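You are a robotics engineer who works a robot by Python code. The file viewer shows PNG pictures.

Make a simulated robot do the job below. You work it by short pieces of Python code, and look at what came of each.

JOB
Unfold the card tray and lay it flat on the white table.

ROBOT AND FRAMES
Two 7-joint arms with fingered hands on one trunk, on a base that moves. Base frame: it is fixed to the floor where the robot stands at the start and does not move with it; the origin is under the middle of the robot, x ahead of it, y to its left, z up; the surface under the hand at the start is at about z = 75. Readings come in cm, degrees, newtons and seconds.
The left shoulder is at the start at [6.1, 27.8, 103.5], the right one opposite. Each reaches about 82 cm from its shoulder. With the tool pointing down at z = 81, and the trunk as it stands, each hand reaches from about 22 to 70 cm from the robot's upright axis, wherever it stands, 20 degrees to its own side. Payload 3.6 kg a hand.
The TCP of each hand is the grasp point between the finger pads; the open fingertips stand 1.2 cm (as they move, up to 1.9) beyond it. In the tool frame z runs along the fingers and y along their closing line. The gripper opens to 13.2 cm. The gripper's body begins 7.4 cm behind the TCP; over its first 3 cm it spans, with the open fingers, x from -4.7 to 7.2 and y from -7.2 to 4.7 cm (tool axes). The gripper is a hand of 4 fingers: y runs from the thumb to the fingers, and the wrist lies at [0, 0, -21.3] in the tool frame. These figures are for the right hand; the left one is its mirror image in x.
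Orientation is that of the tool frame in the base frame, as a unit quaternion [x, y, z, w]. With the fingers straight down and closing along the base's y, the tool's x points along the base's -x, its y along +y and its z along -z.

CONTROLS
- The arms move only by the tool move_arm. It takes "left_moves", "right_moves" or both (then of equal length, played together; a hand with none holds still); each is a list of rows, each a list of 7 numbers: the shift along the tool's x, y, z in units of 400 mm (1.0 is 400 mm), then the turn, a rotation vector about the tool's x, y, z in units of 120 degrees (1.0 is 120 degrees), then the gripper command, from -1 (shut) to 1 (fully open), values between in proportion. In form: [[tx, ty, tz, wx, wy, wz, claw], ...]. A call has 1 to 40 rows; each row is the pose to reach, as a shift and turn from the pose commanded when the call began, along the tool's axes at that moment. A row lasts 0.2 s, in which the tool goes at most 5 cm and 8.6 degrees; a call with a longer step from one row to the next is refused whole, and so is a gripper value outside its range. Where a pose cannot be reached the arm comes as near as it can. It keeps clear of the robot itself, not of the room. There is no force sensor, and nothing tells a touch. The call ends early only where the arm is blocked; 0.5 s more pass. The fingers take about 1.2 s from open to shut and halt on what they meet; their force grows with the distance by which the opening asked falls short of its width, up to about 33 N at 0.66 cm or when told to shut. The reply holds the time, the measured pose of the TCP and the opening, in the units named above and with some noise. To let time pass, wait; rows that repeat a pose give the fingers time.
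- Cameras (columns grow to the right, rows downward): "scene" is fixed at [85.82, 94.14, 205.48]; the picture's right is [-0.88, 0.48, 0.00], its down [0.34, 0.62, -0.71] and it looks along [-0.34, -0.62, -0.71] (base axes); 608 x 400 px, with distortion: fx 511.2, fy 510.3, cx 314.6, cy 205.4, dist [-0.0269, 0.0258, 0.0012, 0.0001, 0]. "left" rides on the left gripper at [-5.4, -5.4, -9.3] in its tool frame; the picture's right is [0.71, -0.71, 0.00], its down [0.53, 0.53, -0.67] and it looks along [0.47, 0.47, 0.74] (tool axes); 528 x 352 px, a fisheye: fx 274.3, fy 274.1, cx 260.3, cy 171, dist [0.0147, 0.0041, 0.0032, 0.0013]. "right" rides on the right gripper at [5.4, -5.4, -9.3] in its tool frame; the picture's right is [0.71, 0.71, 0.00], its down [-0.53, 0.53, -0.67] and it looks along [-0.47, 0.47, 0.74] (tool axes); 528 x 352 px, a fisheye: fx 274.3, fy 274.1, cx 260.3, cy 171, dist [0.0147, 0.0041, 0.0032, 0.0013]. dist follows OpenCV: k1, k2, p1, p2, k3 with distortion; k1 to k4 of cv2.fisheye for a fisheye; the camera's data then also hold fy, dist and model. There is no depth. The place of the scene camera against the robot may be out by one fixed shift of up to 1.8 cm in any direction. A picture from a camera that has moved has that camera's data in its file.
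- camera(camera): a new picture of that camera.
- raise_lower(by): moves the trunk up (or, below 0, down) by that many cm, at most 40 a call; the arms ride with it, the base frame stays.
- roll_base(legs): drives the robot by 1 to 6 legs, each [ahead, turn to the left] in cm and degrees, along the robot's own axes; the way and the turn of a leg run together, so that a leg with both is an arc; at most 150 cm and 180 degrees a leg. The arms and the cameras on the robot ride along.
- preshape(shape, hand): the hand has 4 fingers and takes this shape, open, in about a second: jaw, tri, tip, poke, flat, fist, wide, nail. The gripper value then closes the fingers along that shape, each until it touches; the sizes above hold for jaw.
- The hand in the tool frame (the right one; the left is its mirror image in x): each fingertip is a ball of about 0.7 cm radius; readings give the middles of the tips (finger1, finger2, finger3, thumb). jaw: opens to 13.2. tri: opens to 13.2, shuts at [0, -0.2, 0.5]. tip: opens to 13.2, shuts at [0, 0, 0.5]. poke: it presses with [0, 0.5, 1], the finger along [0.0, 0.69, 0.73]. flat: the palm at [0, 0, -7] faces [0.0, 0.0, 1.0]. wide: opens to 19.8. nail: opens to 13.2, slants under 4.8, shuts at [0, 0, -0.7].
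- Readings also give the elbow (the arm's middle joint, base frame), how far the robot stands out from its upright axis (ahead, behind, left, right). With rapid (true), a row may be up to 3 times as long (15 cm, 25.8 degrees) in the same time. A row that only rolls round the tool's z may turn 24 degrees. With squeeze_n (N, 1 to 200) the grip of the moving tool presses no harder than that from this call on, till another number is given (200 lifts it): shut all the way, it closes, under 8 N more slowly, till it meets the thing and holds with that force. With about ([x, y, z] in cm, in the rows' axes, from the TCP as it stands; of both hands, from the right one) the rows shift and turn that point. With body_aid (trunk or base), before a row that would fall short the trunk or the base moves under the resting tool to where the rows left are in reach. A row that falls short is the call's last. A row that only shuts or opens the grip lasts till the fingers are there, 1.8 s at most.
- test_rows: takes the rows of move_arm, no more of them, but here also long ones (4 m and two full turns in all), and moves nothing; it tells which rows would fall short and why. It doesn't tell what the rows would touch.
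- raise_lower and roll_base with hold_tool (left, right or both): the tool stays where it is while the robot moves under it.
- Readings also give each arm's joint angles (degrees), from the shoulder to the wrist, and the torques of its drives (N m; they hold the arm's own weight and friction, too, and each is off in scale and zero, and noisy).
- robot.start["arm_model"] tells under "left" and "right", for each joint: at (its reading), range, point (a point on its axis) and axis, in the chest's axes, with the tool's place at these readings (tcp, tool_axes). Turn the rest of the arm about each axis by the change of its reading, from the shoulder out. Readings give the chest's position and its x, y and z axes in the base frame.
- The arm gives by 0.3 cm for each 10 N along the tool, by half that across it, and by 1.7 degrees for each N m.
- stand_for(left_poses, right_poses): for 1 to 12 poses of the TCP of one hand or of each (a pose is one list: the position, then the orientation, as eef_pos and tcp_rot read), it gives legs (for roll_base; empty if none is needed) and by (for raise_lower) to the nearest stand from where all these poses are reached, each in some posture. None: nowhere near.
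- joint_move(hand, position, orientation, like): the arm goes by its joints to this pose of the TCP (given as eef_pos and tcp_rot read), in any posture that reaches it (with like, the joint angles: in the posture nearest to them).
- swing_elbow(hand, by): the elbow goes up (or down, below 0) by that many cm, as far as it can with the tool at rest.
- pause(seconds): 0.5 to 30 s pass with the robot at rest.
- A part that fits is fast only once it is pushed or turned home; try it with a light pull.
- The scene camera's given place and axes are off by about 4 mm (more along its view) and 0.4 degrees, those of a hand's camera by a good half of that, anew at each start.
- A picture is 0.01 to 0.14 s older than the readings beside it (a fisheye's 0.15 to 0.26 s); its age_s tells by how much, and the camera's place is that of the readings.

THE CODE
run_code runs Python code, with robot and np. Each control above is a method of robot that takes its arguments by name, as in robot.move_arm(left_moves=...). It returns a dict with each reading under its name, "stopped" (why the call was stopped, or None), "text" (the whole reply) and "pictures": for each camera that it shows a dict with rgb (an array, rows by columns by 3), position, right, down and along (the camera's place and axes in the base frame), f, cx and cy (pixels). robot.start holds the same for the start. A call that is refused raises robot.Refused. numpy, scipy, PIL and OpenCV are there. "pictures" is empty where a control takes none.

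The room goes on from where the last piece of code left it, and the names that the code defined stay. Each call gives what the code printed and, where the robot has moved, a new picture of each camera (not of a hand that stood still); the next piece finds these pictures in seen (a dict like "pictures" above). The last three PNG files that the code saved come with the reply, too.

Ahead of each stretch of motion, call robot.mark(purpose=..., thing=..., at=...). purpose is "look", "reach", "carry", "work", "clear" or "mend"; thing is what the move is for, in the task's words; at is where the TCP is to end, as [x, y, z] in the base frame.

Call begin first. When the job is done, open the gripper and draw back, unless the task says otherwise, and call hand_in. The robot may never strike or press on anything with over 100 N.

Request:
begin()

```text
The code runs in /workdir/runs/start0.
t: 0.0
left_eef_pos: [46.63, 35.48, 97.47]
left_tcp_rot: [0.0, 1.0, 0.001, 0.0]
left_finger_gap: 13.2
left_shape: jaw
left_fingertips: [[-7.29, 0.0, 0.45], [-0.05, 7.3, 0.49], [7.34, 0.01, 0.54], [0.04, -7.32, 0.5]]
left_joint angles: [77.2, 72.2, -40.4, 97.7, -82.3, 114.0, -45.1]
left_joint torques: [8.76, 6.56, 6.96, 0.39, 0.09, -0.09, 0.01]
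left_elbow: [26.11, 51.88, 106.56]
right_eef_pos: [47.9, -6.19, 104.97]
right_tcp_rot: [0.001, 1.0, 0.0, -0.001]
right_finger_gap: 13.18
right_shape: jaw
right_fingertips: [[7.19, 0.05, 0.53], [0.03, 7.28, 0.54], [-7.21, 0.02, 0.48], [0.04, -7.25, 0.52]]
right_joint angles: [107.7, 31.4, -53.6, 73.0, 99.3, -115.2, -20.7]
right_joint torques: [14.71, 3.92, 4.6, -0.4, -0.04, 0.06, -0.01]
right_elbow: [36.0, -29.17, 114.03]
trunk travel left (down, up): [-30.0, 37.6]
robot x, y, heading: [0.05, -0.01, 0.2]
stands out: [55.9, 25.4, 59.1, 36.7]
chest position: [2.17, -0.07, 102.21]
chest axes: [[0.9953, -0.0001, -0.0964], [0.0, 1.0, 0.0], [0.0964, 0.0, 0.9953]]
at 0 s; pictures: scene, right, left
```

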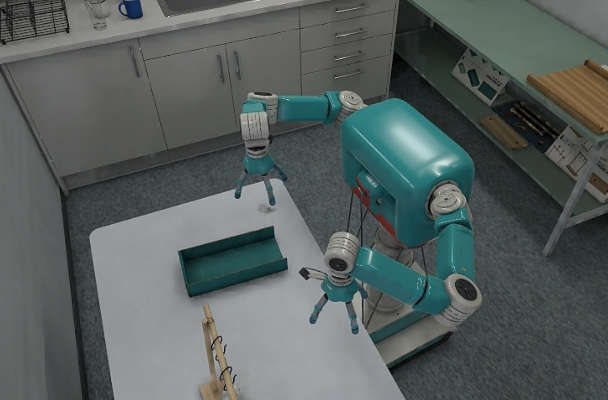

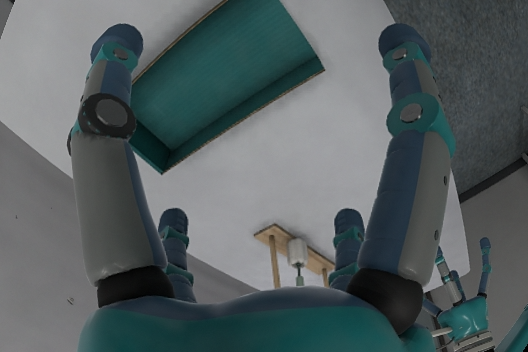

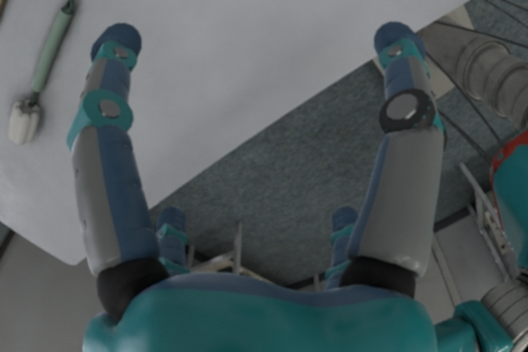

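```python
from PIL import Image
import cv2
print(robot.start.keys())
P=robot.start['pictures']
for k,v in P.items():
    print(k,{a:(b if a!='rgb' else b.shape) for a,b in v.items()})
def crop(rgb,box,s,name):
    im=Image.fromarray(rgb).crop(box); im=im.resize((im.width*s,im.height*s),Image.BICUBIC); im.save(name)
crop(P['scene']['rgb'],(160,205,310,315),7,'a.png')
crop(P['right']['rgb'],(100,0,350,200),4,'b.png')
print(robot.start['arm_model'])
```

```text
dict_keys(['stopped', 'text', 't', 'left_eef_pos', 'left_tcp_rot', 'left_finger_gap', 'left_shape', 'left_fingertips', 'left_joint angles', 'left_joint torques', 'left_elbow', 'right_eef_pos', 'right_tcp_rot', 'right_finger_gap', 'right_shape', 'right_fingertips', 'right_joint angles', 'right_joint torques', 'right_elbow', 'trunk travel left (down, up)', 'robot x, y, heading', 'stands out', 'chest position', 'chest axes', 'pictures', 'arm_model'])
scene {'position': array([ 85.82,  94.14, 205.48]), 'right': array([-0.8772,  0.4801,  0.    ]), 'down': array([ 0.3403,  0.6217, -0.7055]), 'along': array([-0.3387, -0.6188, -0.7087]), 'f': 511.2, 'cx': 314.6, 'cy': 205.4, 'fy': 510.3, 'dist': array([-0.0269,  0.0258,  0.0012,  0.0001,  0.    ]), 'model': 'radial', 'age_s': 0.05, 'rgb': (400, 608, 3)}
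right {'position': array([ 42.54, -11.59, 114.47]), 'right': array([-0.7077,  0.7065,  0.0009]), 'down': array([0.527 , 0.527 , 0.6667]), 'along': array([ 0.4706,  0.4723, -0.7453]), 'f': 274.3, 'cx': 260.3, 'cy': 171.0, 'fy': 274.1, 'dist': array([0.0147, 0.0041, 0.0032, 0.0013]), 'model': 'fisheye', 'age_s': 0.228, 'rgb': (352, 528, 3)}
left {'position': array([ 51.98,  29.96, 106.63]), 'right': array([-7.060e-01, -7.082e-01, -5.000e-04]), 'down': array([-0.5267,  0.5247,  0.6688]), 'along': array([-0.4734,  0.4725, -0.7434]), 'f': 274.3, 'cx': 260.3, 'cy': 171.0, 'fy': 274.1, 'dist': array([0.0147, 0.0041, 0.0032, 0.0013]), 'model': 'fisheye', 'age_s': 0.184, 'rgb': (352, 528, 3)}
{'left': {'at': [77.17, 72.22, -40.43, 97.69, -82.32, 113.95, -45.15], 'range': [[-66.0, 170.0], [-23.0, 147.0], [-147.0, 147.0], [2.0, 144.0], [-164.0, 164.0], [-115.0, 115.0], [-172.0, 172.0]], 'point': [[1.88, 21.45, 0.14], [3.84, 27.79, 1.64], [9.07, 35.47, 2.77], [23.27, 51.82, 6.84], [30.73, 48.04, 11.68], [42.6, 35.42, 20.82], [43.13, 35.42, 15.34]], 'axis': [[0.0003, -0.9553, -0.2956], [0.2212, -0.2882, 0.9317], [-0.5586, -0.8205, -0.1212], [0.4651, -0.1889, -0.8649], [-0.6058, 0.6445, -0.4665], [0.7019, 0.709, 0.0681], [-0.0964, -0.0001, 0.9953]], 'slides': [False, False, False, False, False, False, False], 'tcp': [44.65, 35.42, -0.37], 'tool_axes': [[-0.9953, -0.0001, -0.0964], [-0.0001, 1.0, 0.0], [0.0964, 0.0001, -0.9953]]}, 'right': {'at': [107.7, 31.35, -53.58, 73.01, 99.31, -115.21, -20.66], 'range': [[-66.0, 170.0], [-23.0, 147.0], [-147.0, 147.0], [2.0, 144.0], [-164.0, 164.0], [-115.0, 115.0], [-172.0, 172.0]], 'point': [[1.88, -21.46, 0.14], [3.79, -27.49, 2.65], [12.43, -28.86, 5.97], [32.62, -29.35, 14.79], [37.73, -22.75, 19.66], [43.14, -6.17, 28.56], [43.67, -6.17, 23.09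]], 'axis': [[-0.0003, -0.9554, 0.2955], [0.305, -0.2815, -0.9098], [0.9233, -0.1466, 0.3549], [-0.3839, -0.3365, 0.8599], [0.2762, 0.8467, 0.4547], [0.9316, -0.3523, 0.09], [0.0962, 0.0001, -0.9954]], 'slides': [False, False, False, False, False, False, False], 'tcp': [45.19, -6.17, 7.37], 'tool_axes': [[-0.9954, -0.0006, -0.0962], [-0.0006, 1.0, 0.0001], [0.0962, 0.0001, -0.9954]]}}
at 0 s; pictures: a.png, b.png
```

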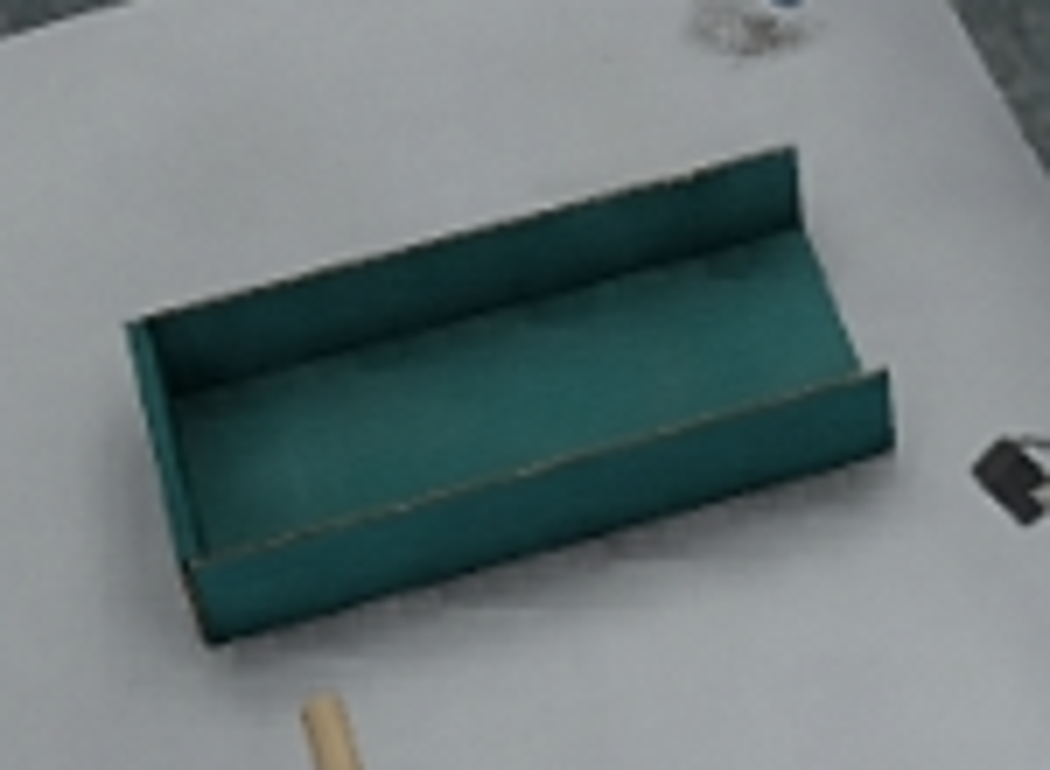

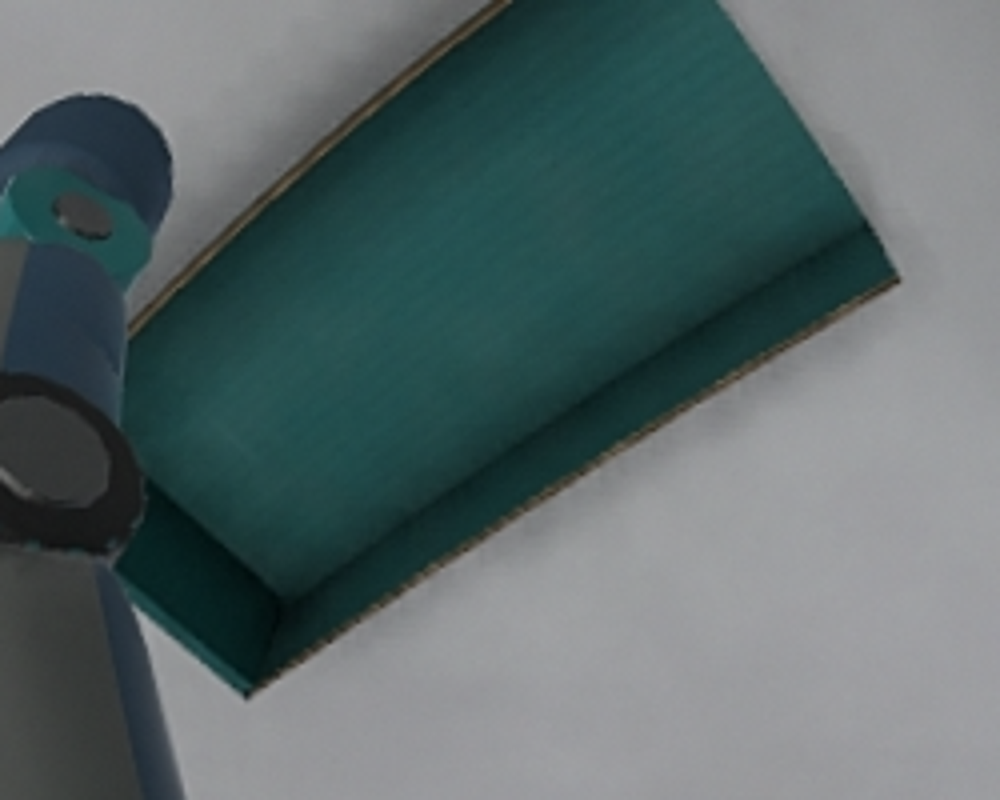

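```python
def avg(cam,n=8):
    L=[robot.camera(camera=cam) for i in range(n)]
    ps=[l['pictures'][cam] for l in L]
    p=dict(ps[-1]); p['rgb']=np.mean([q['rgb'].astype(float) for q in ps],0)
    for k in ['position','right','down','along']:
        p[k]=np.mean([q[k] for q in ps],0)
    return p
def crop(rgb,box,s,name,gain=1.0,gamma=1.0):
    a=np.clip(rgb.astype(float)*gain/255,0,1)**gamma*255
    im=Image.fromarray(a.astype(np.uint8)).crop(box); im=im.resize((int(im.width*s),int(im.height*s)),Image.LANCZOS); im.save(name)
S0=avg('scene'); R0=avg('right'); L0=avg('left',3)
crop(S0['rgb'],(0,0,608,400),2,'a.png',1.1,0.8)
crop(S0['rgb'],(165,235,235,310),12,'b.png',1.5,0.7)
crop(R0['rgb'],(110,90,210,190),9,'c.png',1.5,0.7)
```

```text
at 0 s; pictures: a.png, b.png, c.png
```

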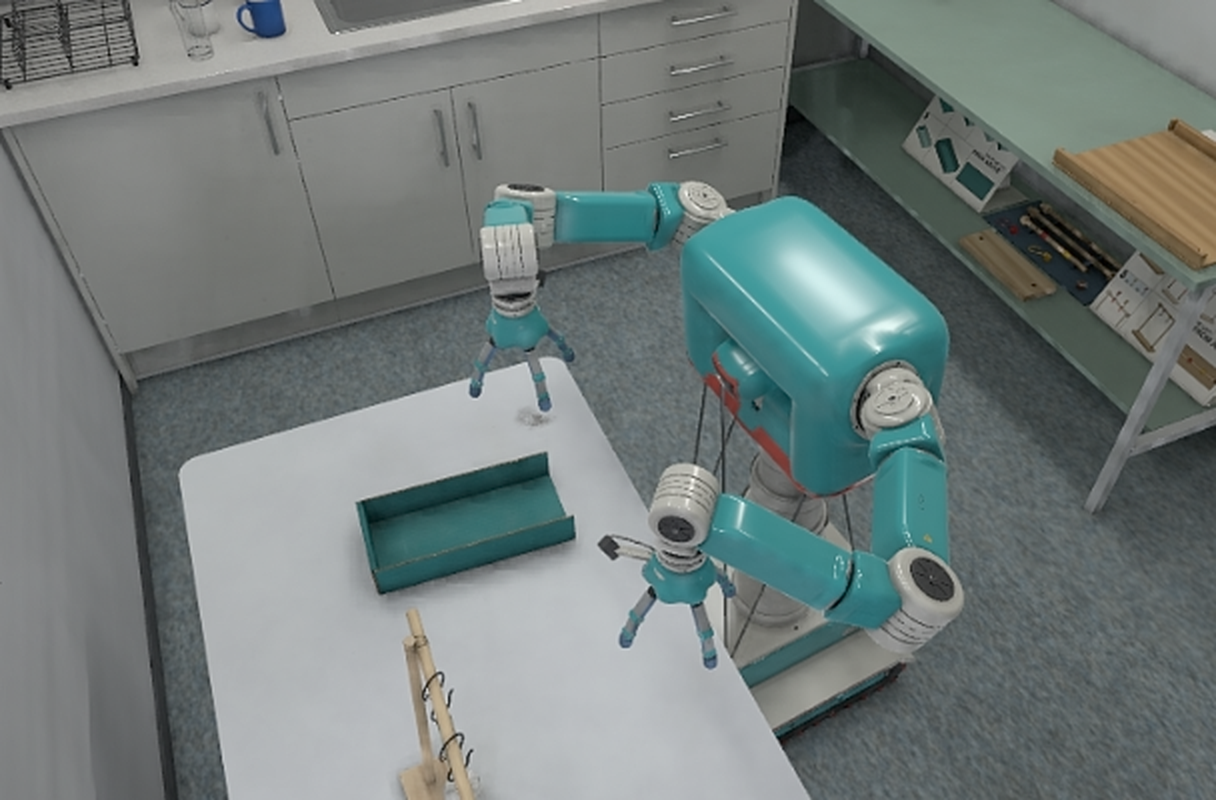

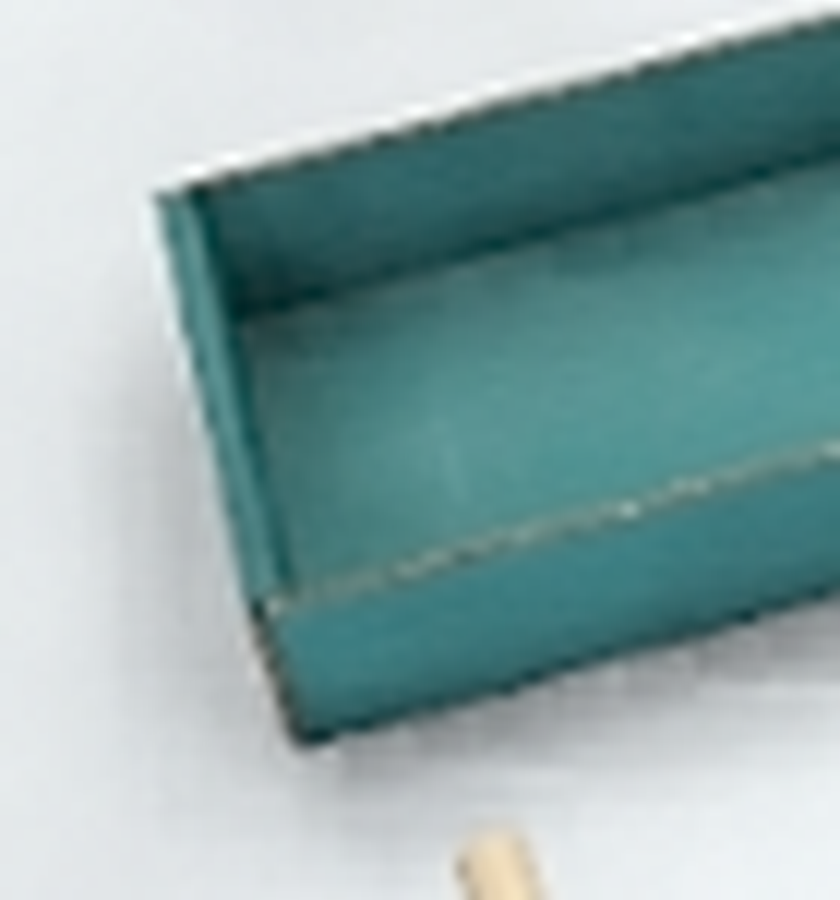

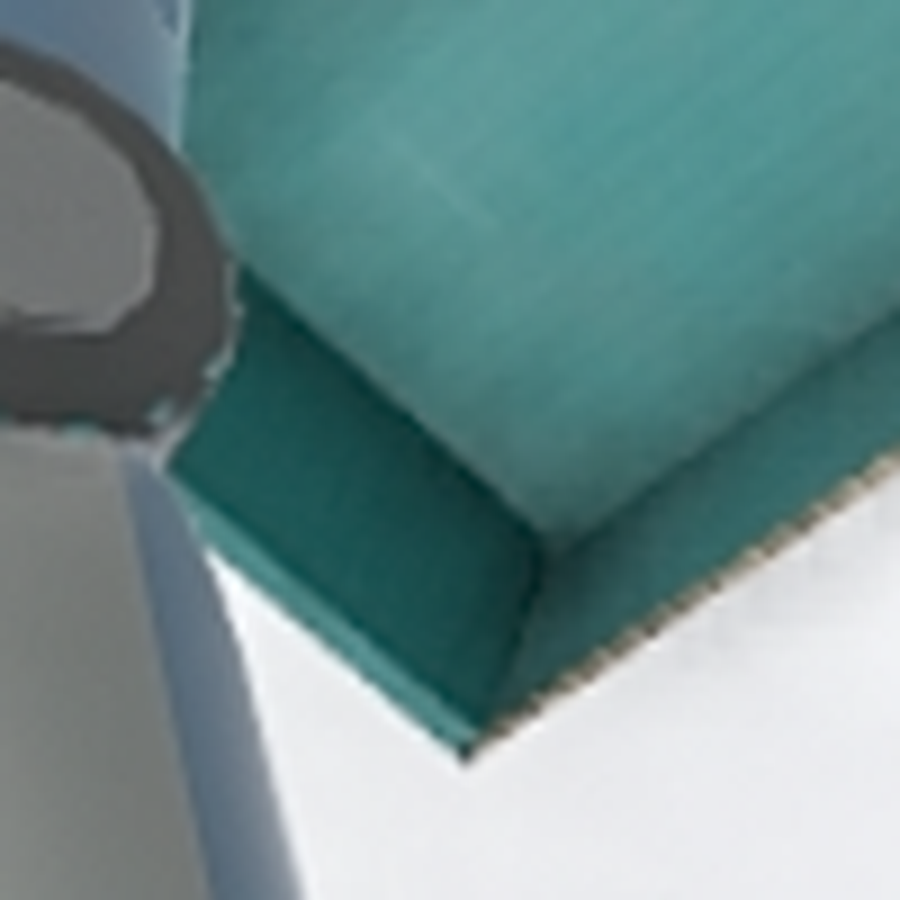

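```python
from scipy.spatial.transform import Rotation as Rot
from scipy.optimize import least_squares
def Kmat(p): return np.array([[p['f'],0,p['cx']],[0,p['fy'],p['cy']],[0,0,1.]])
def ray(p,uv):
    pts=np.array(uv,float).reshape(-1,1,2)
    if p['model']=='fisheye': n=cv2.fisheye.undistortPoints(pts,Kmat(p),np.array(p['dist']).reshape(4,1))
    else: n=cv2.undistortPoints(pts,Kmat(p),np.array(p['dist']))
    n=n.reshape(-1,2)[0]
    d=n[0]*p['right']+n[1]*p['down']+p['along']
    return np.array(p['position']),d/np.linalg.norm(d)
def proj(p,X):
    X=np.array(X,float).reshape(-1,3)-p['position']
    C=np.stack([X@p['right'],X@p['down'],X@p['along']],1)
    if p['model']=='fisheye':
        r=np.hypot(C[:,0],C[:,1]); th=np.arctan2(r,C[:,2]); k=p['dist']
        td=th*(1+k[0]*th**2+k[1]*th**4+k[2]*th**6+k[3]*th**8)
        s=td/np.maximum(r,1e-9)
        return np.stack([p['cx']+p['f']*C[:,0]*s,p['cy']+p['fy']*C[:,1]*s],1)
    u,_=cv2.projectPoints(C.reshape(-1,1,3),np.zeros(3),np.zeros(3),Kmat(p),np.array(p['dist']))
    return u.reshape(-1,2)
def onz(p,uv,z):
    o,d=ray(p,uv); return o+d*(z-o[2])/d[2]
def tri(*obs):
    A=np.zeros((3,3));b=np.zeros(3);rs=[]
    for p,uv in obs:
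        o,d=ray(p,uv);M=np.eye(3)-np.outer(d,d);A+=M;b+=M@o;rs.append((o,M))
    X=np.linalg.solve(A,b); return X,[round(float(np.linalg.norm(M@(X-o))),2) for o,M in rs]
np.set_printoptions(precision=2,suppress=True,linewidth=160)
s=lambda x,y:(160+x/7-0.5,205+y/7-0.5)
r=lambda x,y:(100+x/4-0.5,y/4-0.5)
print('open end left top',tri((S0,s(887,370)),(R0,r(900,280))))
print('far end left top',tri((S0,s(186,566)),(R0,r(247,697))))
for n,uv in dict(RT_open=(795,147),RB_open=(803,228),LB_open=(895,450),LB_far=(210,645),RT_far=(125,323),RB_far_in=(175,398)).items():
    print(n,onz(S0,s(*uv),75),onz(S0,s(*uv),80.5))
print(onz(R0,r(868,225),75.2),onz(R0,r(280,600),75.2))
for uv in [(90,235),(280,178),(115,400),(405,400),(365,330)]: print('table',onz(S0,uv,75))
for uv in [(206,305),(208,390),(266,208)]: print('things',onz(S0,uv,75),onz(S0,uv,100))
crop(S0['rgb'],(440,35,520,115),11,'a.png',1.4,0.9)
```

```text
open end left top (array([45.42,  2.38, 82.39]), [0.14, 0.14])
far end left top (array([75.86, -2.43, 81.77]), [0.4, 0.4])
RT_open [ 40.82 -18.06  75.  ] [ 42.71 -13.33  80.5 ]
RB_open [ 42.77 -13.05  75.  ] [44.58 -8.53 80.5 ]
LB_open [44.91  1.21 75.  ] [46.64  5.13 80.5 ]
LB_far [76.02 -3.56 75.  ] [76.44  0.56 80.5 ]
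RT_far [ 73.54 -23.06  75.  ] [ 74.06 -18.12  80.5 ]
RB_far_in [ 72.92 -17.56  75.  ] [ 73.46 -12.85  80.5 ]
[45.4   3.03 75.2 ] [75.48 -2.43 75.2 ]
table [ 97.68 -44.16  75.  ]
table [ 27.93 -39.04  75.  ]
table [103.92  18.27  75.  ]
table [37.25 54.67 75.  ]
table [35.16 32.02 75.  ]
things [72.64  1.74 75.  ] [ 75.16  19.44 100.  ]
things [81.52 27.35 75.  ] [ 82.34  40.14 100.  ]
things [ 39.37 -27.    75.  ] [ 48.27  -3.79 100.  ]
at 0 s; pictures: a.png
```

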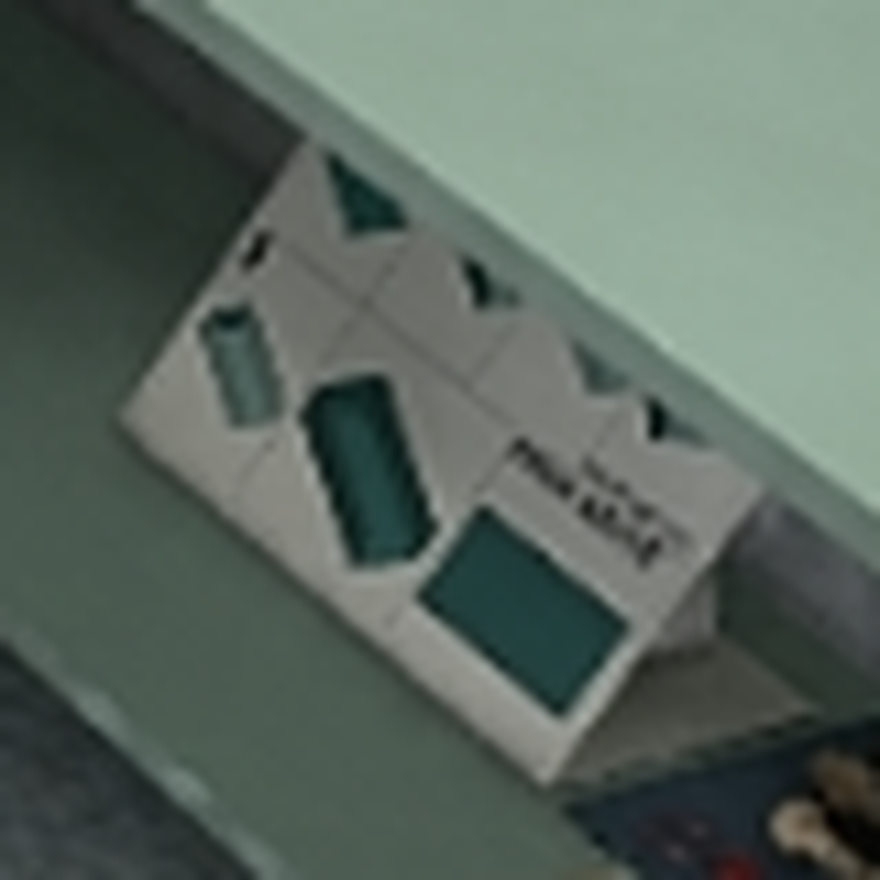

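```python
crop(S0['rgb'],(245,190,290,225),16,'a.png',1.2,1)
crop(R0['rgb'],(0,0,528,352),2.2,'b.png',1.2,0.8)
def boxpts(q):
    x0,y0,a,L,W,H,z=q[:7]
    u=np.array([np.cos(a),np.sin(a),0]);v=np.array([-np.sin(a),np.cos(a),0]);o=np.array([x0,y0,z])
    return lambda i,j,k,du=0:o+u*((i-1)*L+du)+v*j*W/2+np.array([0,0,k*H])
obsS=[((0,1,1),s(887,370)),((1,1,1),s(186,566)),((0,-1,1),s(795,147)),((0,-1,0),s(803,228)),((0,1,0),s(895,450)),((1,1,0),s(210,645)),((1,-1,1),s(125,323))]
obsR=[((0,1,1),r(900,280)),((1,1,1),r(247,697)),((0,1,0),r(868,225)),((1,1,0,-1),r(280,600))]
def res(q):
    B=boxpts(q);e=[]
    for c,uv in obsS:e+=list(proj(S0,B(*c)+q[7:10])[0]-uv)
    for c,uv in obsR:e+=list(proj(R0,B(*c))[0]-uv)
    e+=list(q[7:10]*0.7); e.append((q[6]-75)*1)
    return e
f=least_squares(res,[75,-10,-0.15,31,14.5,6,75,0,0,0]);print(f.x,np.degrees(f.x[2]),np.array(f.fun))
def Q(R): return Rot.from_matrix(R).as_quat()
def down(yaw): return (Rot.from_euler('z',yaw,degrees=True)*Rot.from_quat([0,1,0,0]))
for x in (65,70,75,80,85):
    print(x,robot.stand_for(right_poses=[[x,-10,80]+list(down(-9).as_quat())])['text'][:200])
```

```text
[75.01 -9.32 -0.16 31.24 14.39  5.72 75.44  0.02 -0.85  0.51] -9.39707459334821 [ 0.14  0.62 -0.54 -0.25  0.43  0.24  0.25  0.17 -0.3   0.55 -0.6  -0.37  0.76 -0.78 -0.32 -0.5  -1.25 -0.03 -0.19 -0.33  2.08  1.07  0.01 -0.6   0.35  0.44]
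65 legs: [[0.0, -90.0], [-15.0, 0.0], [0.0, 120.0]]
by: 0.0
70 legs: [[0.0, 60.0]]
by: 0.0
75 legs: [[0.0, 60.0]]
by: 0.0
80 legs: [[0.0, 63.4], [16.77, 0.0], [0.0, -3.4]]
by: 0.0
85 legs: [[0.0, 56.3], [27.04, 0.0], [0.0, 3.7]]
by: 0.0
at 0 s; pictures: scene, a.png, b.png
```

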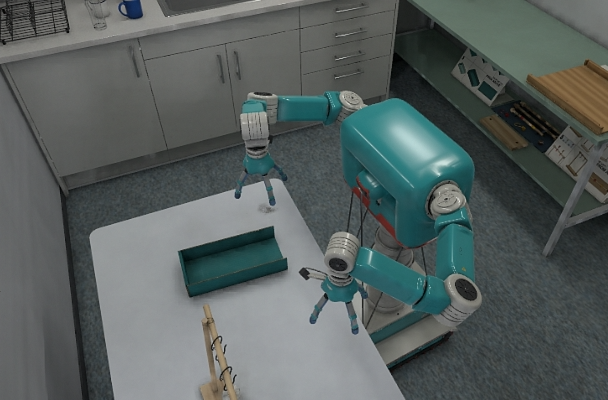

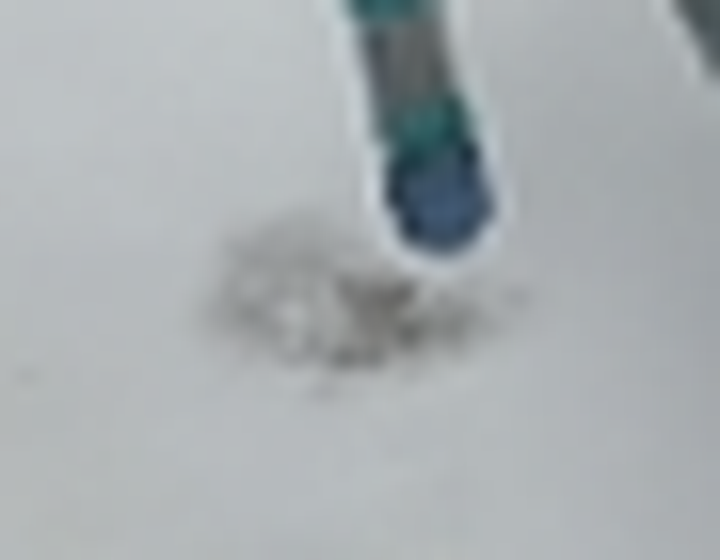

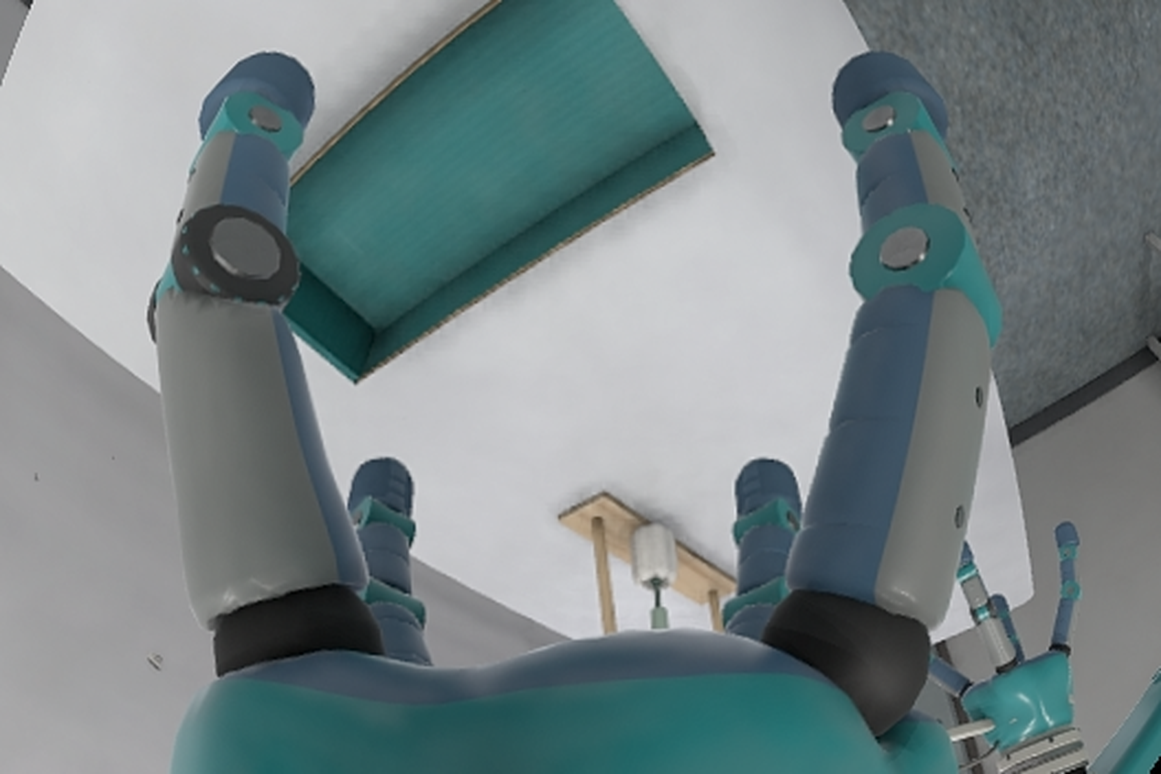

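```python
from scipy.spatial.transform import Slerp
AM=robot.start['arm_model']
last=robot.start
cmd={h:[np.array(last[h+'_eef_pos'],float),Rot.from_quat(last[h+'_tcp_rot']),1.0] for h in('left','right')}
def fk(h,q,full=False):
    m=AM[h];R=np.eye(3);t=np.zeros(3);pts=[]
    for i in range(7):
        a=np.array(m['axis'][i]);p=np.array(m['point'][i])
        pts.append(R@p+t)
        Ri=Rot.from_rotvec(a/np.linalg.norm(a)*np.radians(q[i]-m['at'][i])).as_matrix()
        t=R@(p-Ri@p)+t;R=R@Ri
    C=np.array(last['chest axes']).T;c=np.array(last['chest position'])
    P_=C@(R@np.array(m['tcp'])+t)+c;Rm=C@R@np.array(m['tool_axes']).T
    if full:return P_,Rm,[C@p+c for p in pts]
    return P_,Rm
def ik(h,p,R,q0=None):
    q0=np.array(last[h+'_joint angles'] if q0 is None else q0,float);rg=np.array(AM[h]['range'])
    q0=np.clip(q0,rg[:,0]+1.1,rg[:,1]-1.1)
    def e(q):
        P_,Rm=fk(h,q);return np.r_[P_-p,(Rot.from_matrix(Rm)*R.inv()).as_rotvec()*30,(q-q0)*0.002]
    f=least_squares(e,q0,bounds=(rg[:,0]+1,rg[:,1]-1));return f.x,np.linalg.norm(f.fun[:6])
def tilt(yaw,az,ang):
    # tool down with yaw, then fingers swung by ang toward azimuth az
    ax=np.array([np.sin(np.radians(az)),-np.cos(np.radians(az)),0])
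    return Rot.from_rotvec(ax*np.radians(ang))*down(yaw)
def path(h,wps,v=3.5,w=7.0,start=None):
    # wps: (pos,Rot,grip[,v]) ; returns list of poses
    p,R,g=start or cmd[h];out=[]
    for wp in wps:
        p1=np.array(wp[0],float) if wp[0] is not None else p;R1=wp[1] if wp[1] is not None else R;g1=wp[2] if wp[2] is not None else g
        vv=wp[3] if len(wp)>3 else v
        n=max(1,int(np.ceil(max(np.linalg.norm(p1-p)/vv,np.degrees((R.inv()*R1).magnitude())/w)-1e-6)))
        sl=Slerp([0,1],Rot.concatenate([R,R1]))
        for i in range(1,n+1):out.append((p+(p1-p)*i/n,sl(i/n),g+(g1-g)*i/n))
        p,R,g=p1,R1,g1
    return out
def rows(h,poses):
    p,R,g=cmd[h]
    return [list(R.inv().apply(q-p)/40)+list((R.inv()*Rq).as_rotvec(degrees=True)/120)+[float(np.clip(gq,-1,1))] for q,Rq,gq in poses]
def show(o):
    print('t',o['t'],'stopped',o['stopped'])
    for h in('left','right'):
        print(' ',h,np.array(o[h+'_eef_pos']),'err',np.array(o[h+'_eef_pos'])-cmd[h][0],'rot',(Rot.from_quat(o[h+'_tcp_rot'])*cmd[h][1].inv()).as_rotvec(degrees=True),'gap',o[h+'_finger_gap'],'q',np.round(o[h+'_joint angles']))
def go(left=None,right=None,quiet=False,**kw):
    global last
    D={h:list(x) for h,x in(('left',left),('right',right)) if x}
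    n=max(len(x) for x in D.values())
    for x in D.values():x+= [x[-1]]*(n-len(x))
    for i in range(0,n,40):
        o=robot.move_arm(**{h+'_moves':rows(h,x[i:i+40]) for h,x in D.items()},**kw);last=o
        for h,x in D.items():cmd[h]=list(x[i:i+40][-1])
        if o['stopped']:
            print('STOP',o['text']);break
    if not quiet:show(o)
    return o
def test(left=None,right=None):
    D={h:list(x) for h,x in(('left',left),('right',right)) if x}
    n=max(len(x) for x in D.values())
    for x in D.values():x+= [x[-1]]*(n-len(x))
    k=max(1,int(np.ceil(n/40)))
    print(robot.test_rows(**{h+'_moves':rows(h,x[::-1][::k][::-1]) for h,x in D.items()})['text'])
Rl=tilt(-54,-9,30)
print(ik('right',np.array([67,-8,88]),Rl))
pl=path('right',[([67,-8,88],Rl,1)])
test(right=pl)
# robot body extents
for uv in [(706/2,385/2),(750/2,440/2),(790/2,480/2)]: print([onz(S0,uv,z) for z in (80,90,100)])
```

```text
(array([ 93.33,  24.58, -67.32,  61.05,  60.3 , -81.44,  19.78]), np.float64(0.0007450588319891172))
every row is in reach
right fingertips at the last pose, as now bent (base frame): [[63.6, -2.2, 85.3], [72.3, -3.6, 90.4], [70.8, -13.7, 90.4], [62.0, -12.4, 85.2]]
[array([ 10.77, -14.56,  80.  ]), array([16.75, -5.89, 90.  ]), array([ 22.73,   2.77, 100.  ])]
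[array([11.34,  0.44, 80.  ]), array([17.27,  7.91, 90.  ]), array([ 23.21,  15.37, 100.  ])]
[array([10.57, 11.03, 80.  ]), array([16.57, 17.65, 90.  ]), array([ 22.57,  24.28, 100.  ])]
at 0 s; pictures: scene
```

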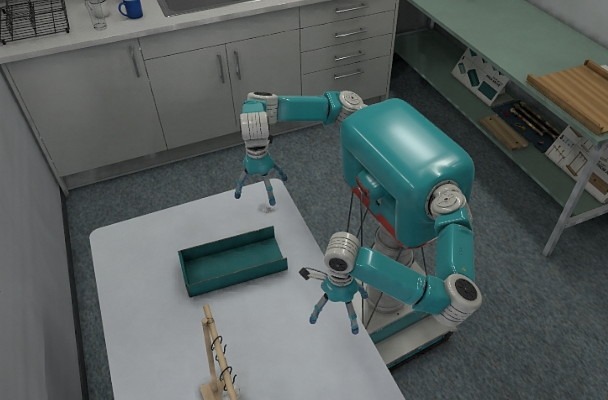

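```python
robot.mark(purpose='look',thing='rolled end of the card tray',at=[67,-8,87])
o=go(right=path('right',[([67,-8,87],Rl,1)],v=3,w=6))
R1=avg('right',6)
crop(R1['rgb'],(110,0,410,200),4,'a.png',1.5,0.7)
```

```text
t 2.9 stopped None
  left [46.66 35.46 97.49] err [ 0.03 -0.02  0.02] rot [0. 0. 0.] gap 13.2 q [ 77.  72. -40.  98. -82. 114. -45.]
  right [67.1  -8.02 87.24] err [ 0.1  -0.02  0.24] rot [-0.33 -0.09  0.1 ] gap 13.18 q [ 95.  25. -73.  61.  64. -78.  21.]
at 3 s; pictures: scene, right, a.png
```

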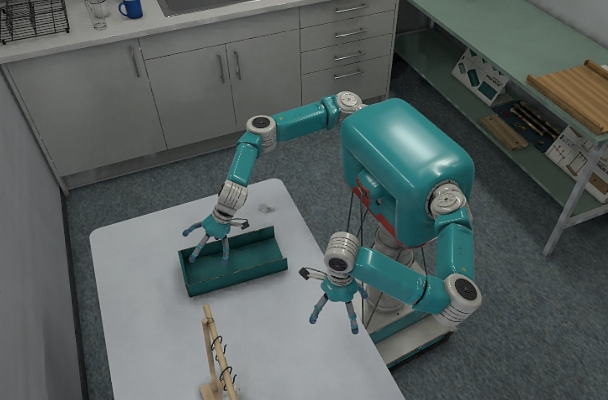

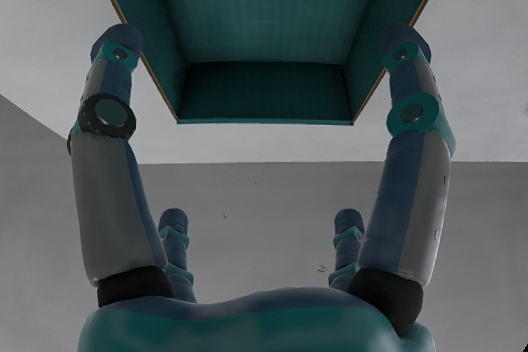

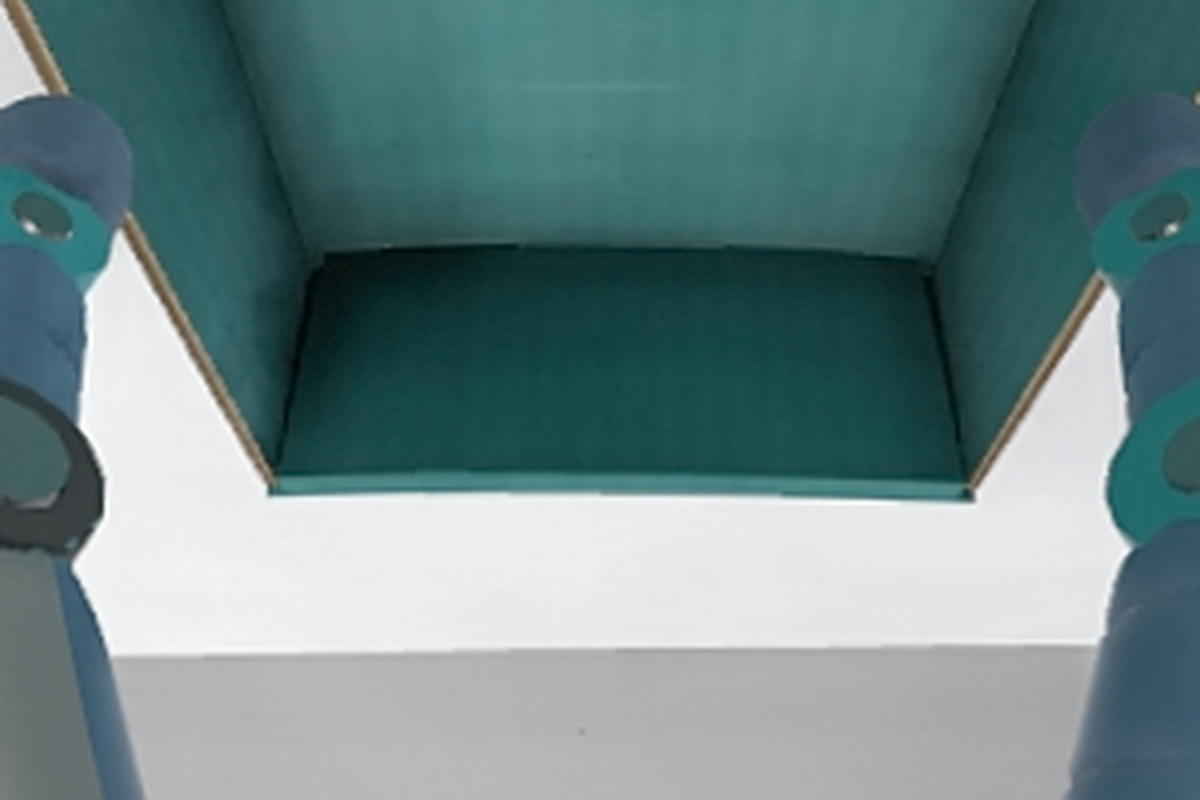

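```python
R1=avg('right',14)
crop(R1['rgb'],(170,45,270,135),11,'a.png',2.2,0.6)
crop(R1['rgb'],(265,45,365,135),11,'b.png',2.2,0.6)
r1=lambda x,y:(110+x/4-0.5,y/4-0.5)
print(tri((R1,r1(270,493)),(R0,r(247,697))))
print(tri((R1,r1(320,258)),(R0,r(280,600))))
for uv in [(320,256),(385,248),(520,245),(725,246),(865,255),(935,263)]: print(onz(R1,r1(*uv),75.4))
for uv in [(270,493),(972,499),(285,477),(960,482),(600,472),(600,491)]: print(onz(R1,r1(*uv),81.2))
```

```text
(array([60.97, -6.92, 91.99]), [3.16, 3.16])
(array([59.43, -6.93, 91.13]), [2.11, 2.11])
[ 73.39 -15.6   75.4 ]
[ 73.47 -14.08  75.4 ]
[ 73.97 -11.14  75.4 ]
[74.64 -6.73 75.4 ]
[75.2  -3.65 75.4 ]
[75.56 -2.03 75.4 ]
[ 73.81 -16.09  81.2 ]
[76.08 -1.99 81.2 ]
[ 73.25 -15.5   81.2 ]
[75.32 -2.35 81.2 ]
[74.17 -9.37 81.2 ]
[74.94 -9.49 81.2 ]
at 3 s; pictures: a.png, b.png
```

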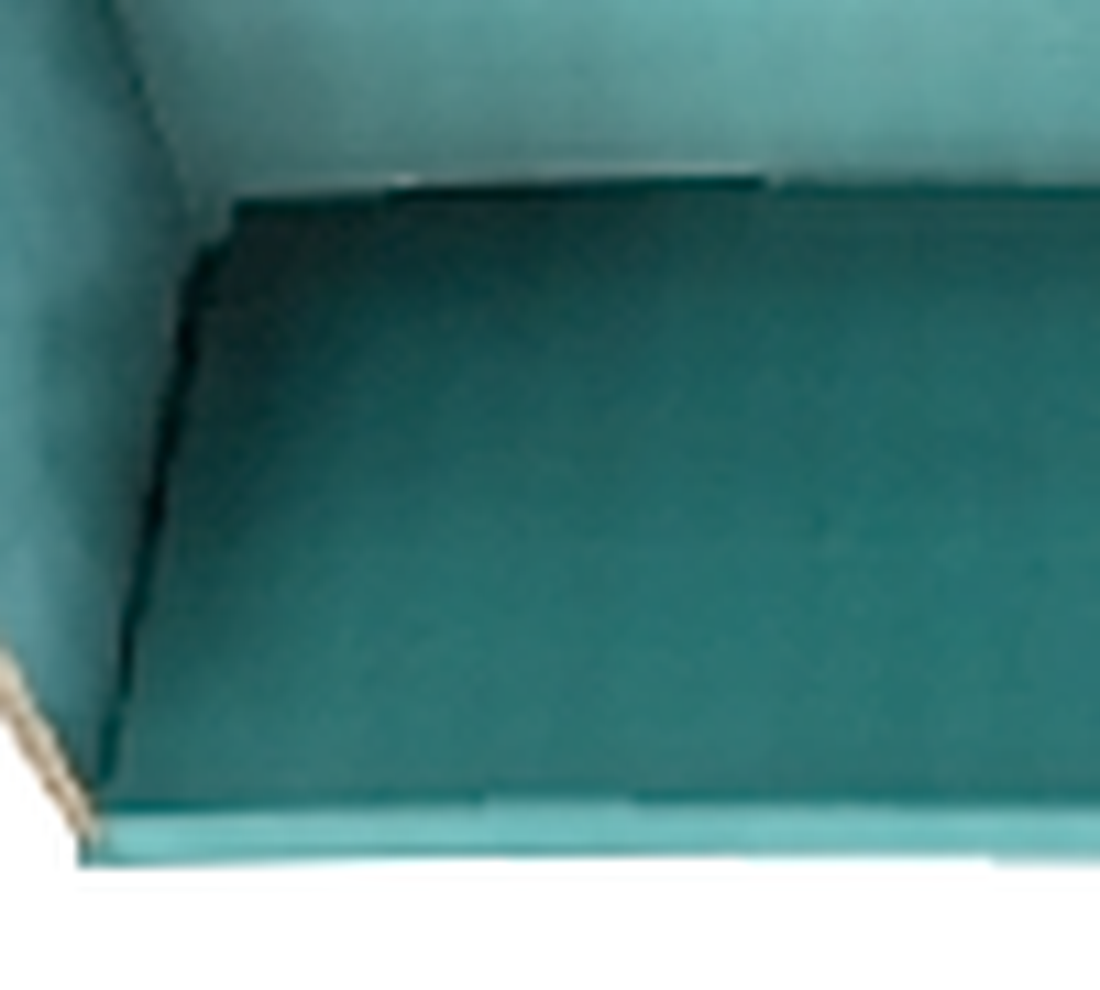

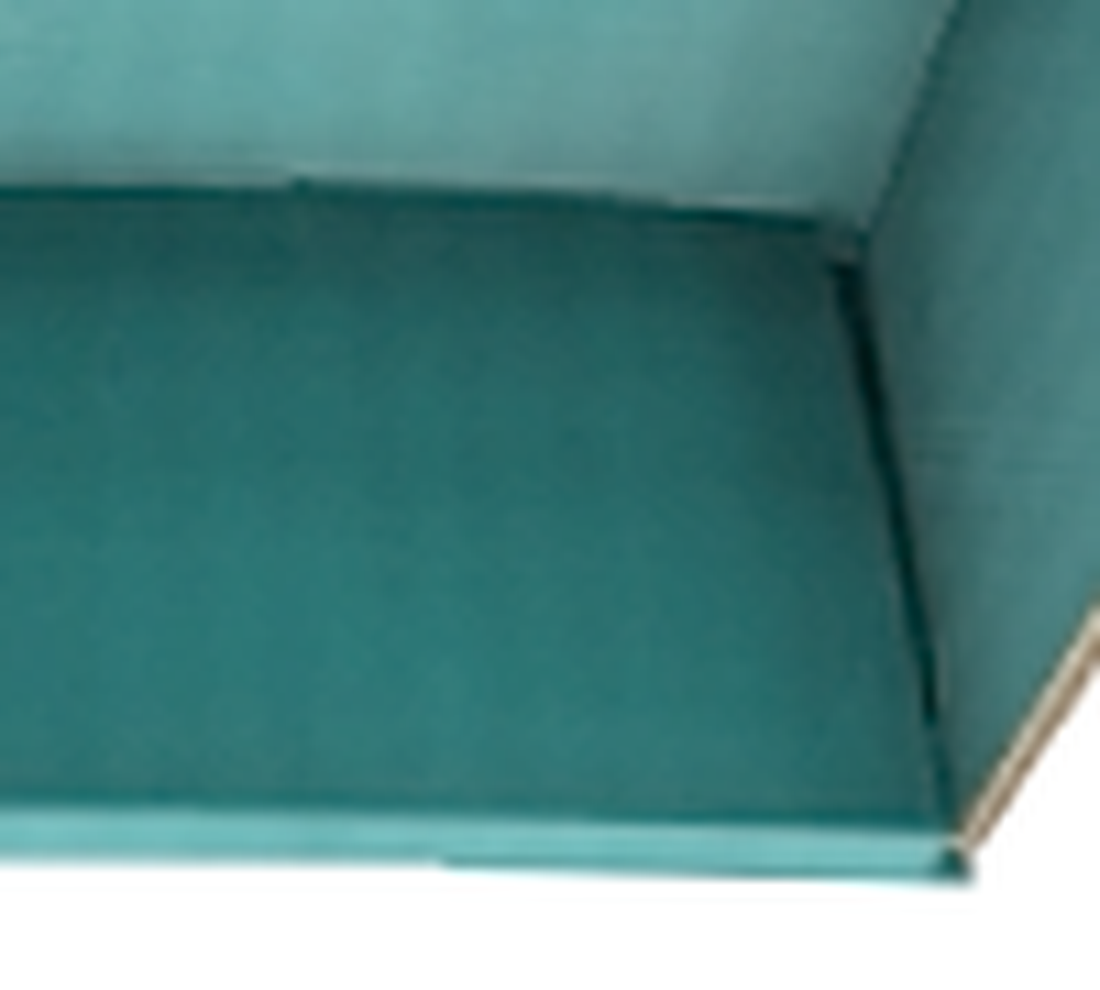

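```python
Rg=down(-54.15)
pg=np.array([60.0,-13.7,79.4])
p1=path('right',[([61.5,-13,86.5],tilt(-54.15,-9,8),0.2),(pg+[0,0,3.5],Rg,0.0),(pg,Rg,0.0,1.8)],v=3,w=6)
p2=path('right',[([43,-4,79.4],down(-135),-1)],start=[pg,Rg,-1],v=2,w=5)
test(right=p1+p2)
q=None
for p_,R_,g_ in (p1+p2)[::4]:
    q,e=ik('right',p_,R_,q);print(p_,np.round(q),round(e,3))
```

```text
every row is in reach
right fingertips at the last pose, as now bent (base frame): [[48.0, 1.1, 79.1], [48.1, -9.1, 79.1], [37.9, -9.1, 79.1], [37.8, 1.2, 79.1]]
[65.62 -9.25 86.88] [ 94.  27. -71.  62.  69. -81.  19.] 0.0
[ 60.75 -13.35  84.7 ] [ 91.  31. -67.  59.  83. -92.  10.] 0.0
[ 59.   -13.13  79.4 ] [ 86.  30. -68.  60.  83. -90.  15.] 0.0
[ 55.   -10.85  79.4 ] [ 84.  32. -67.  73.  82. -91.  44.] 0.001
[51.   -8.56 79.4 ] [ 82.  32. -66.  83.  82. -93.  73.] 0.0
[47.   -6.28 79.4 ] [ 81.  31. -65.  91.  81. -95. 100.] 0.0
[43.  -4.  79.4] [ 80.  28. -65.  97.  80. -97. 128.] 0.0
at 3 s; pictures: scene
```

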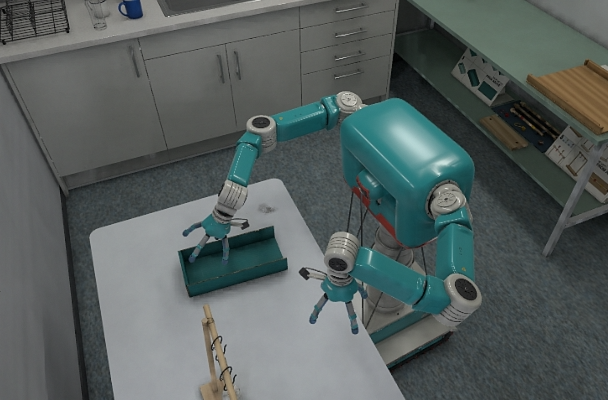

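```python
robot.mark(purpose='reach',thing='side wall of the card tray',at=list(pg))
o=go(right=p1)
o=go(right=path('right',[(None,None,-1)]),squeeze_n=10)
print(o['right_fingertips'])
```

```text
t 5.7 stopped None
  left [46.67 35.47 97.48] err [ 0.04 -0.01  0.01] rot [0. 0. 0.] gap 13.2 q [ 77.  72. -41.  98. -82. 114. -45.]
  right [ 59.93 -13.78  79.66] err [-0.07 -0.08  0.26] rot [0.   0.   0.25] gap 6.57 q [ 86.  29. -68.  56.  84. -90.   8.]
t 8.8 stopped None
  left [46.68 35.47 97.47] err [ 0.05 -0.01  0.  ] rot [0. 0. 0.] gap 13.2 q [ 77.  72. -41.  98. -82. 114. -45.]
  right [ 59.92 -13.74  79.65] err [-0.08 -0.04  0.25] rot [0.   0.   0.25] gap 0.5 q [ 86.  29. -68.  56.  84. -90.   8.]
[[0.86, -0.04, 0.57], [-0.03, 0.84, 0.46], [-0.88, -0.02, 0.54], [0.0, -0.97, 0.48]]
at 9 s; pictures: scene, right
```

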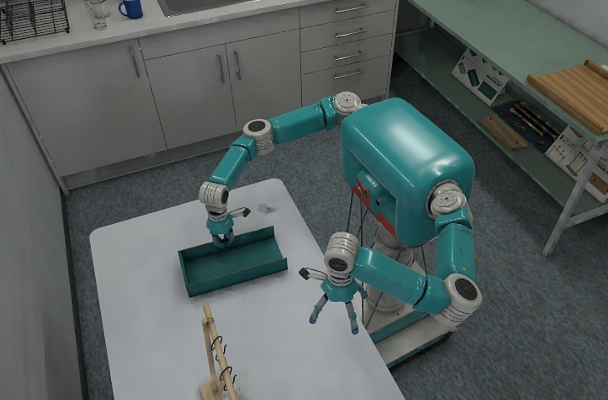

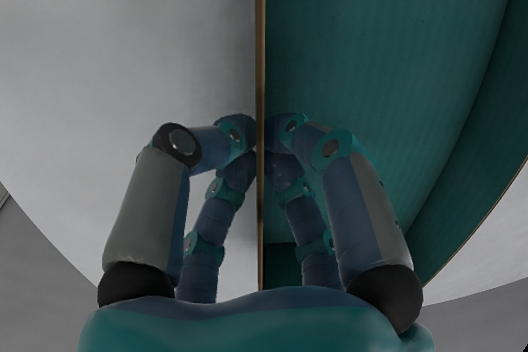

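```python
cmd['right'][0]=cmd['right'][0]+[-0.07,-0.06,0.25];cmd['right'][1]=Rot.from_euler('z',0.25,degrees=True)*cmd['right'][1]
RL=tilt(135,-90,30)
p2=path('right',[([43,-4,79.7],down(-134.75),-1)],v=2,w=4)
pL=path('left',[([50,22,89],RL,0.7)],v=3,w=6.7)
print(len(p2),len(pL))
q=None
for p_,R_,g_ in pL[::3]+[(np.array([50,2,79.]),RL,0)]:
    q,e=ik('left',p_,R_,q);print(p_,np.round(q),round(e,3))
test(left=pL,right=p2)
```

```text
21 21
[46.79 34.84 97.07] [ 77.  71. -41.  96. -82. 114. -39.] 0.0
[47.27 32.91 95.86] [ 78.  68. -43.  92. -79. 114. -20.] 0.0
[47.75 30.99 94.65] [ 77.  65. -45.  89. -76. 111.  -1.] 0.0
[48.23 29.06 93.44] [ 76.  64. -45.  87. -73. 107.  18.] 0.0
[48.72 27.14 92.23] [ 74.  63. -46.  88. -71. 102.  36.] 0.0
[49.2  25.21 91.02] [ 72.  64. -46.  90. -70.  94.  56.] 0.0
[49.68 23.28 89.81] [ 70.  64. -47.  93. -70.  86.  76.] 0.0
[50.  2. 79.] [ 72.  35. -59.  89. -93.  70. 107.] 0.001
every row is in reach
left fingertips at the last pose, as now bent (base frame): [[44.7, 26.1, 86.1], [44.7, 17.2, 91.3], [55.1, 17.2, 91.3], [55.1, 26.1, 86.1]]
right fingertips at the last pose, as now bent (base frame): [[43.6, -3.3, 79.1], [43.6, -4.4, 79.2], [42.4, -4.5, 79.2], [42.4, -3.2, 79.2]]
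at 9 s; pictures: scene
```

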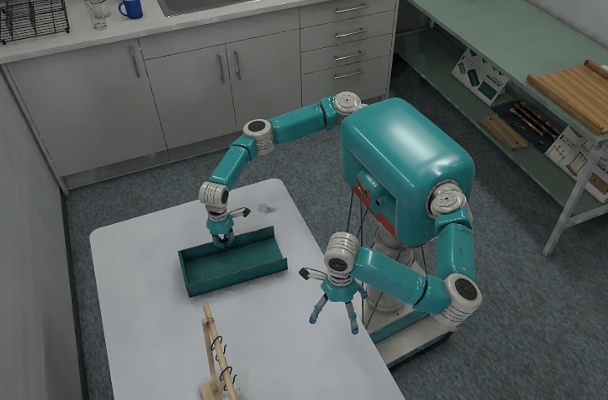

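```python
robot.mark(purpose='carry',thing='card tray, turned crosswise on the white table',at=[43,-4,79.7])
o=go(left=pL,right=p2)
```

```text
t 14.2 stopped None
  left [49.93 21.93 89.05] err [-0.07 -0.07  0.05] rot [-0.21  0.1   0.03] gap 11.21 q [ 81.  70. -66.  97. -62.  71.  86.]
  right [43.19 -3.96 79.76] err [0.19 0.04 0.06] rot [ 0.    0.   -0.33] gap 0.46 q [ 83.  29. -67.  97.  82. -95. 128.]
at 14 s; pictures: scene, right, left
```

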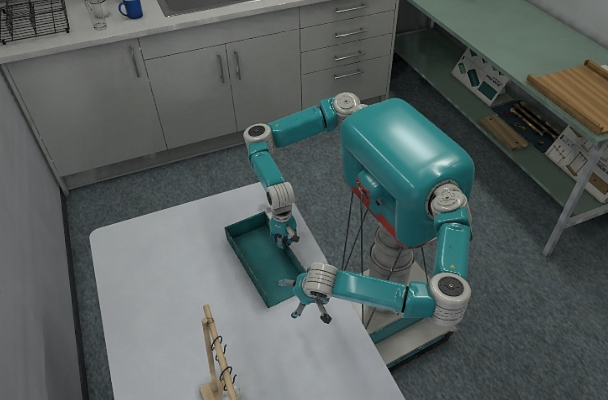

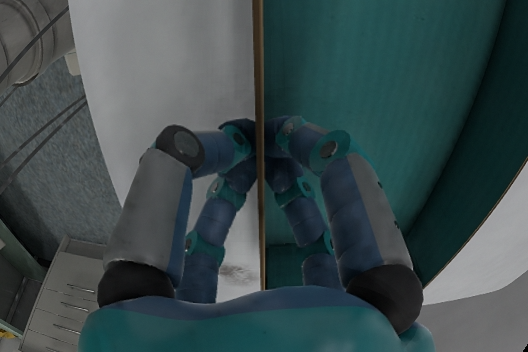

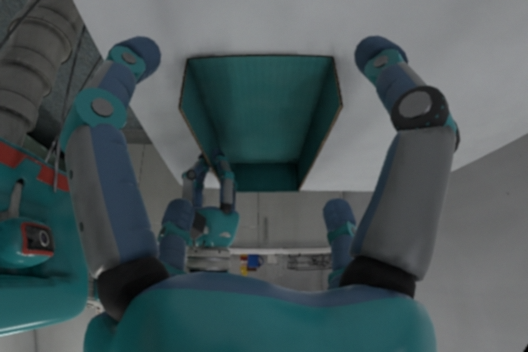

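```python
S2=avg('scene',5);L2=avg('left',6);R2=avg('right',4)
crop(L2['rgb'],(160,40,360,210),5.5,'a.png',1.6,0.7)
crop(S2['rgb'],(210,195,330,320),8,'b.png',1.4,0.8)
```

```text
at 14 s; pictures: a.png, b.png
```

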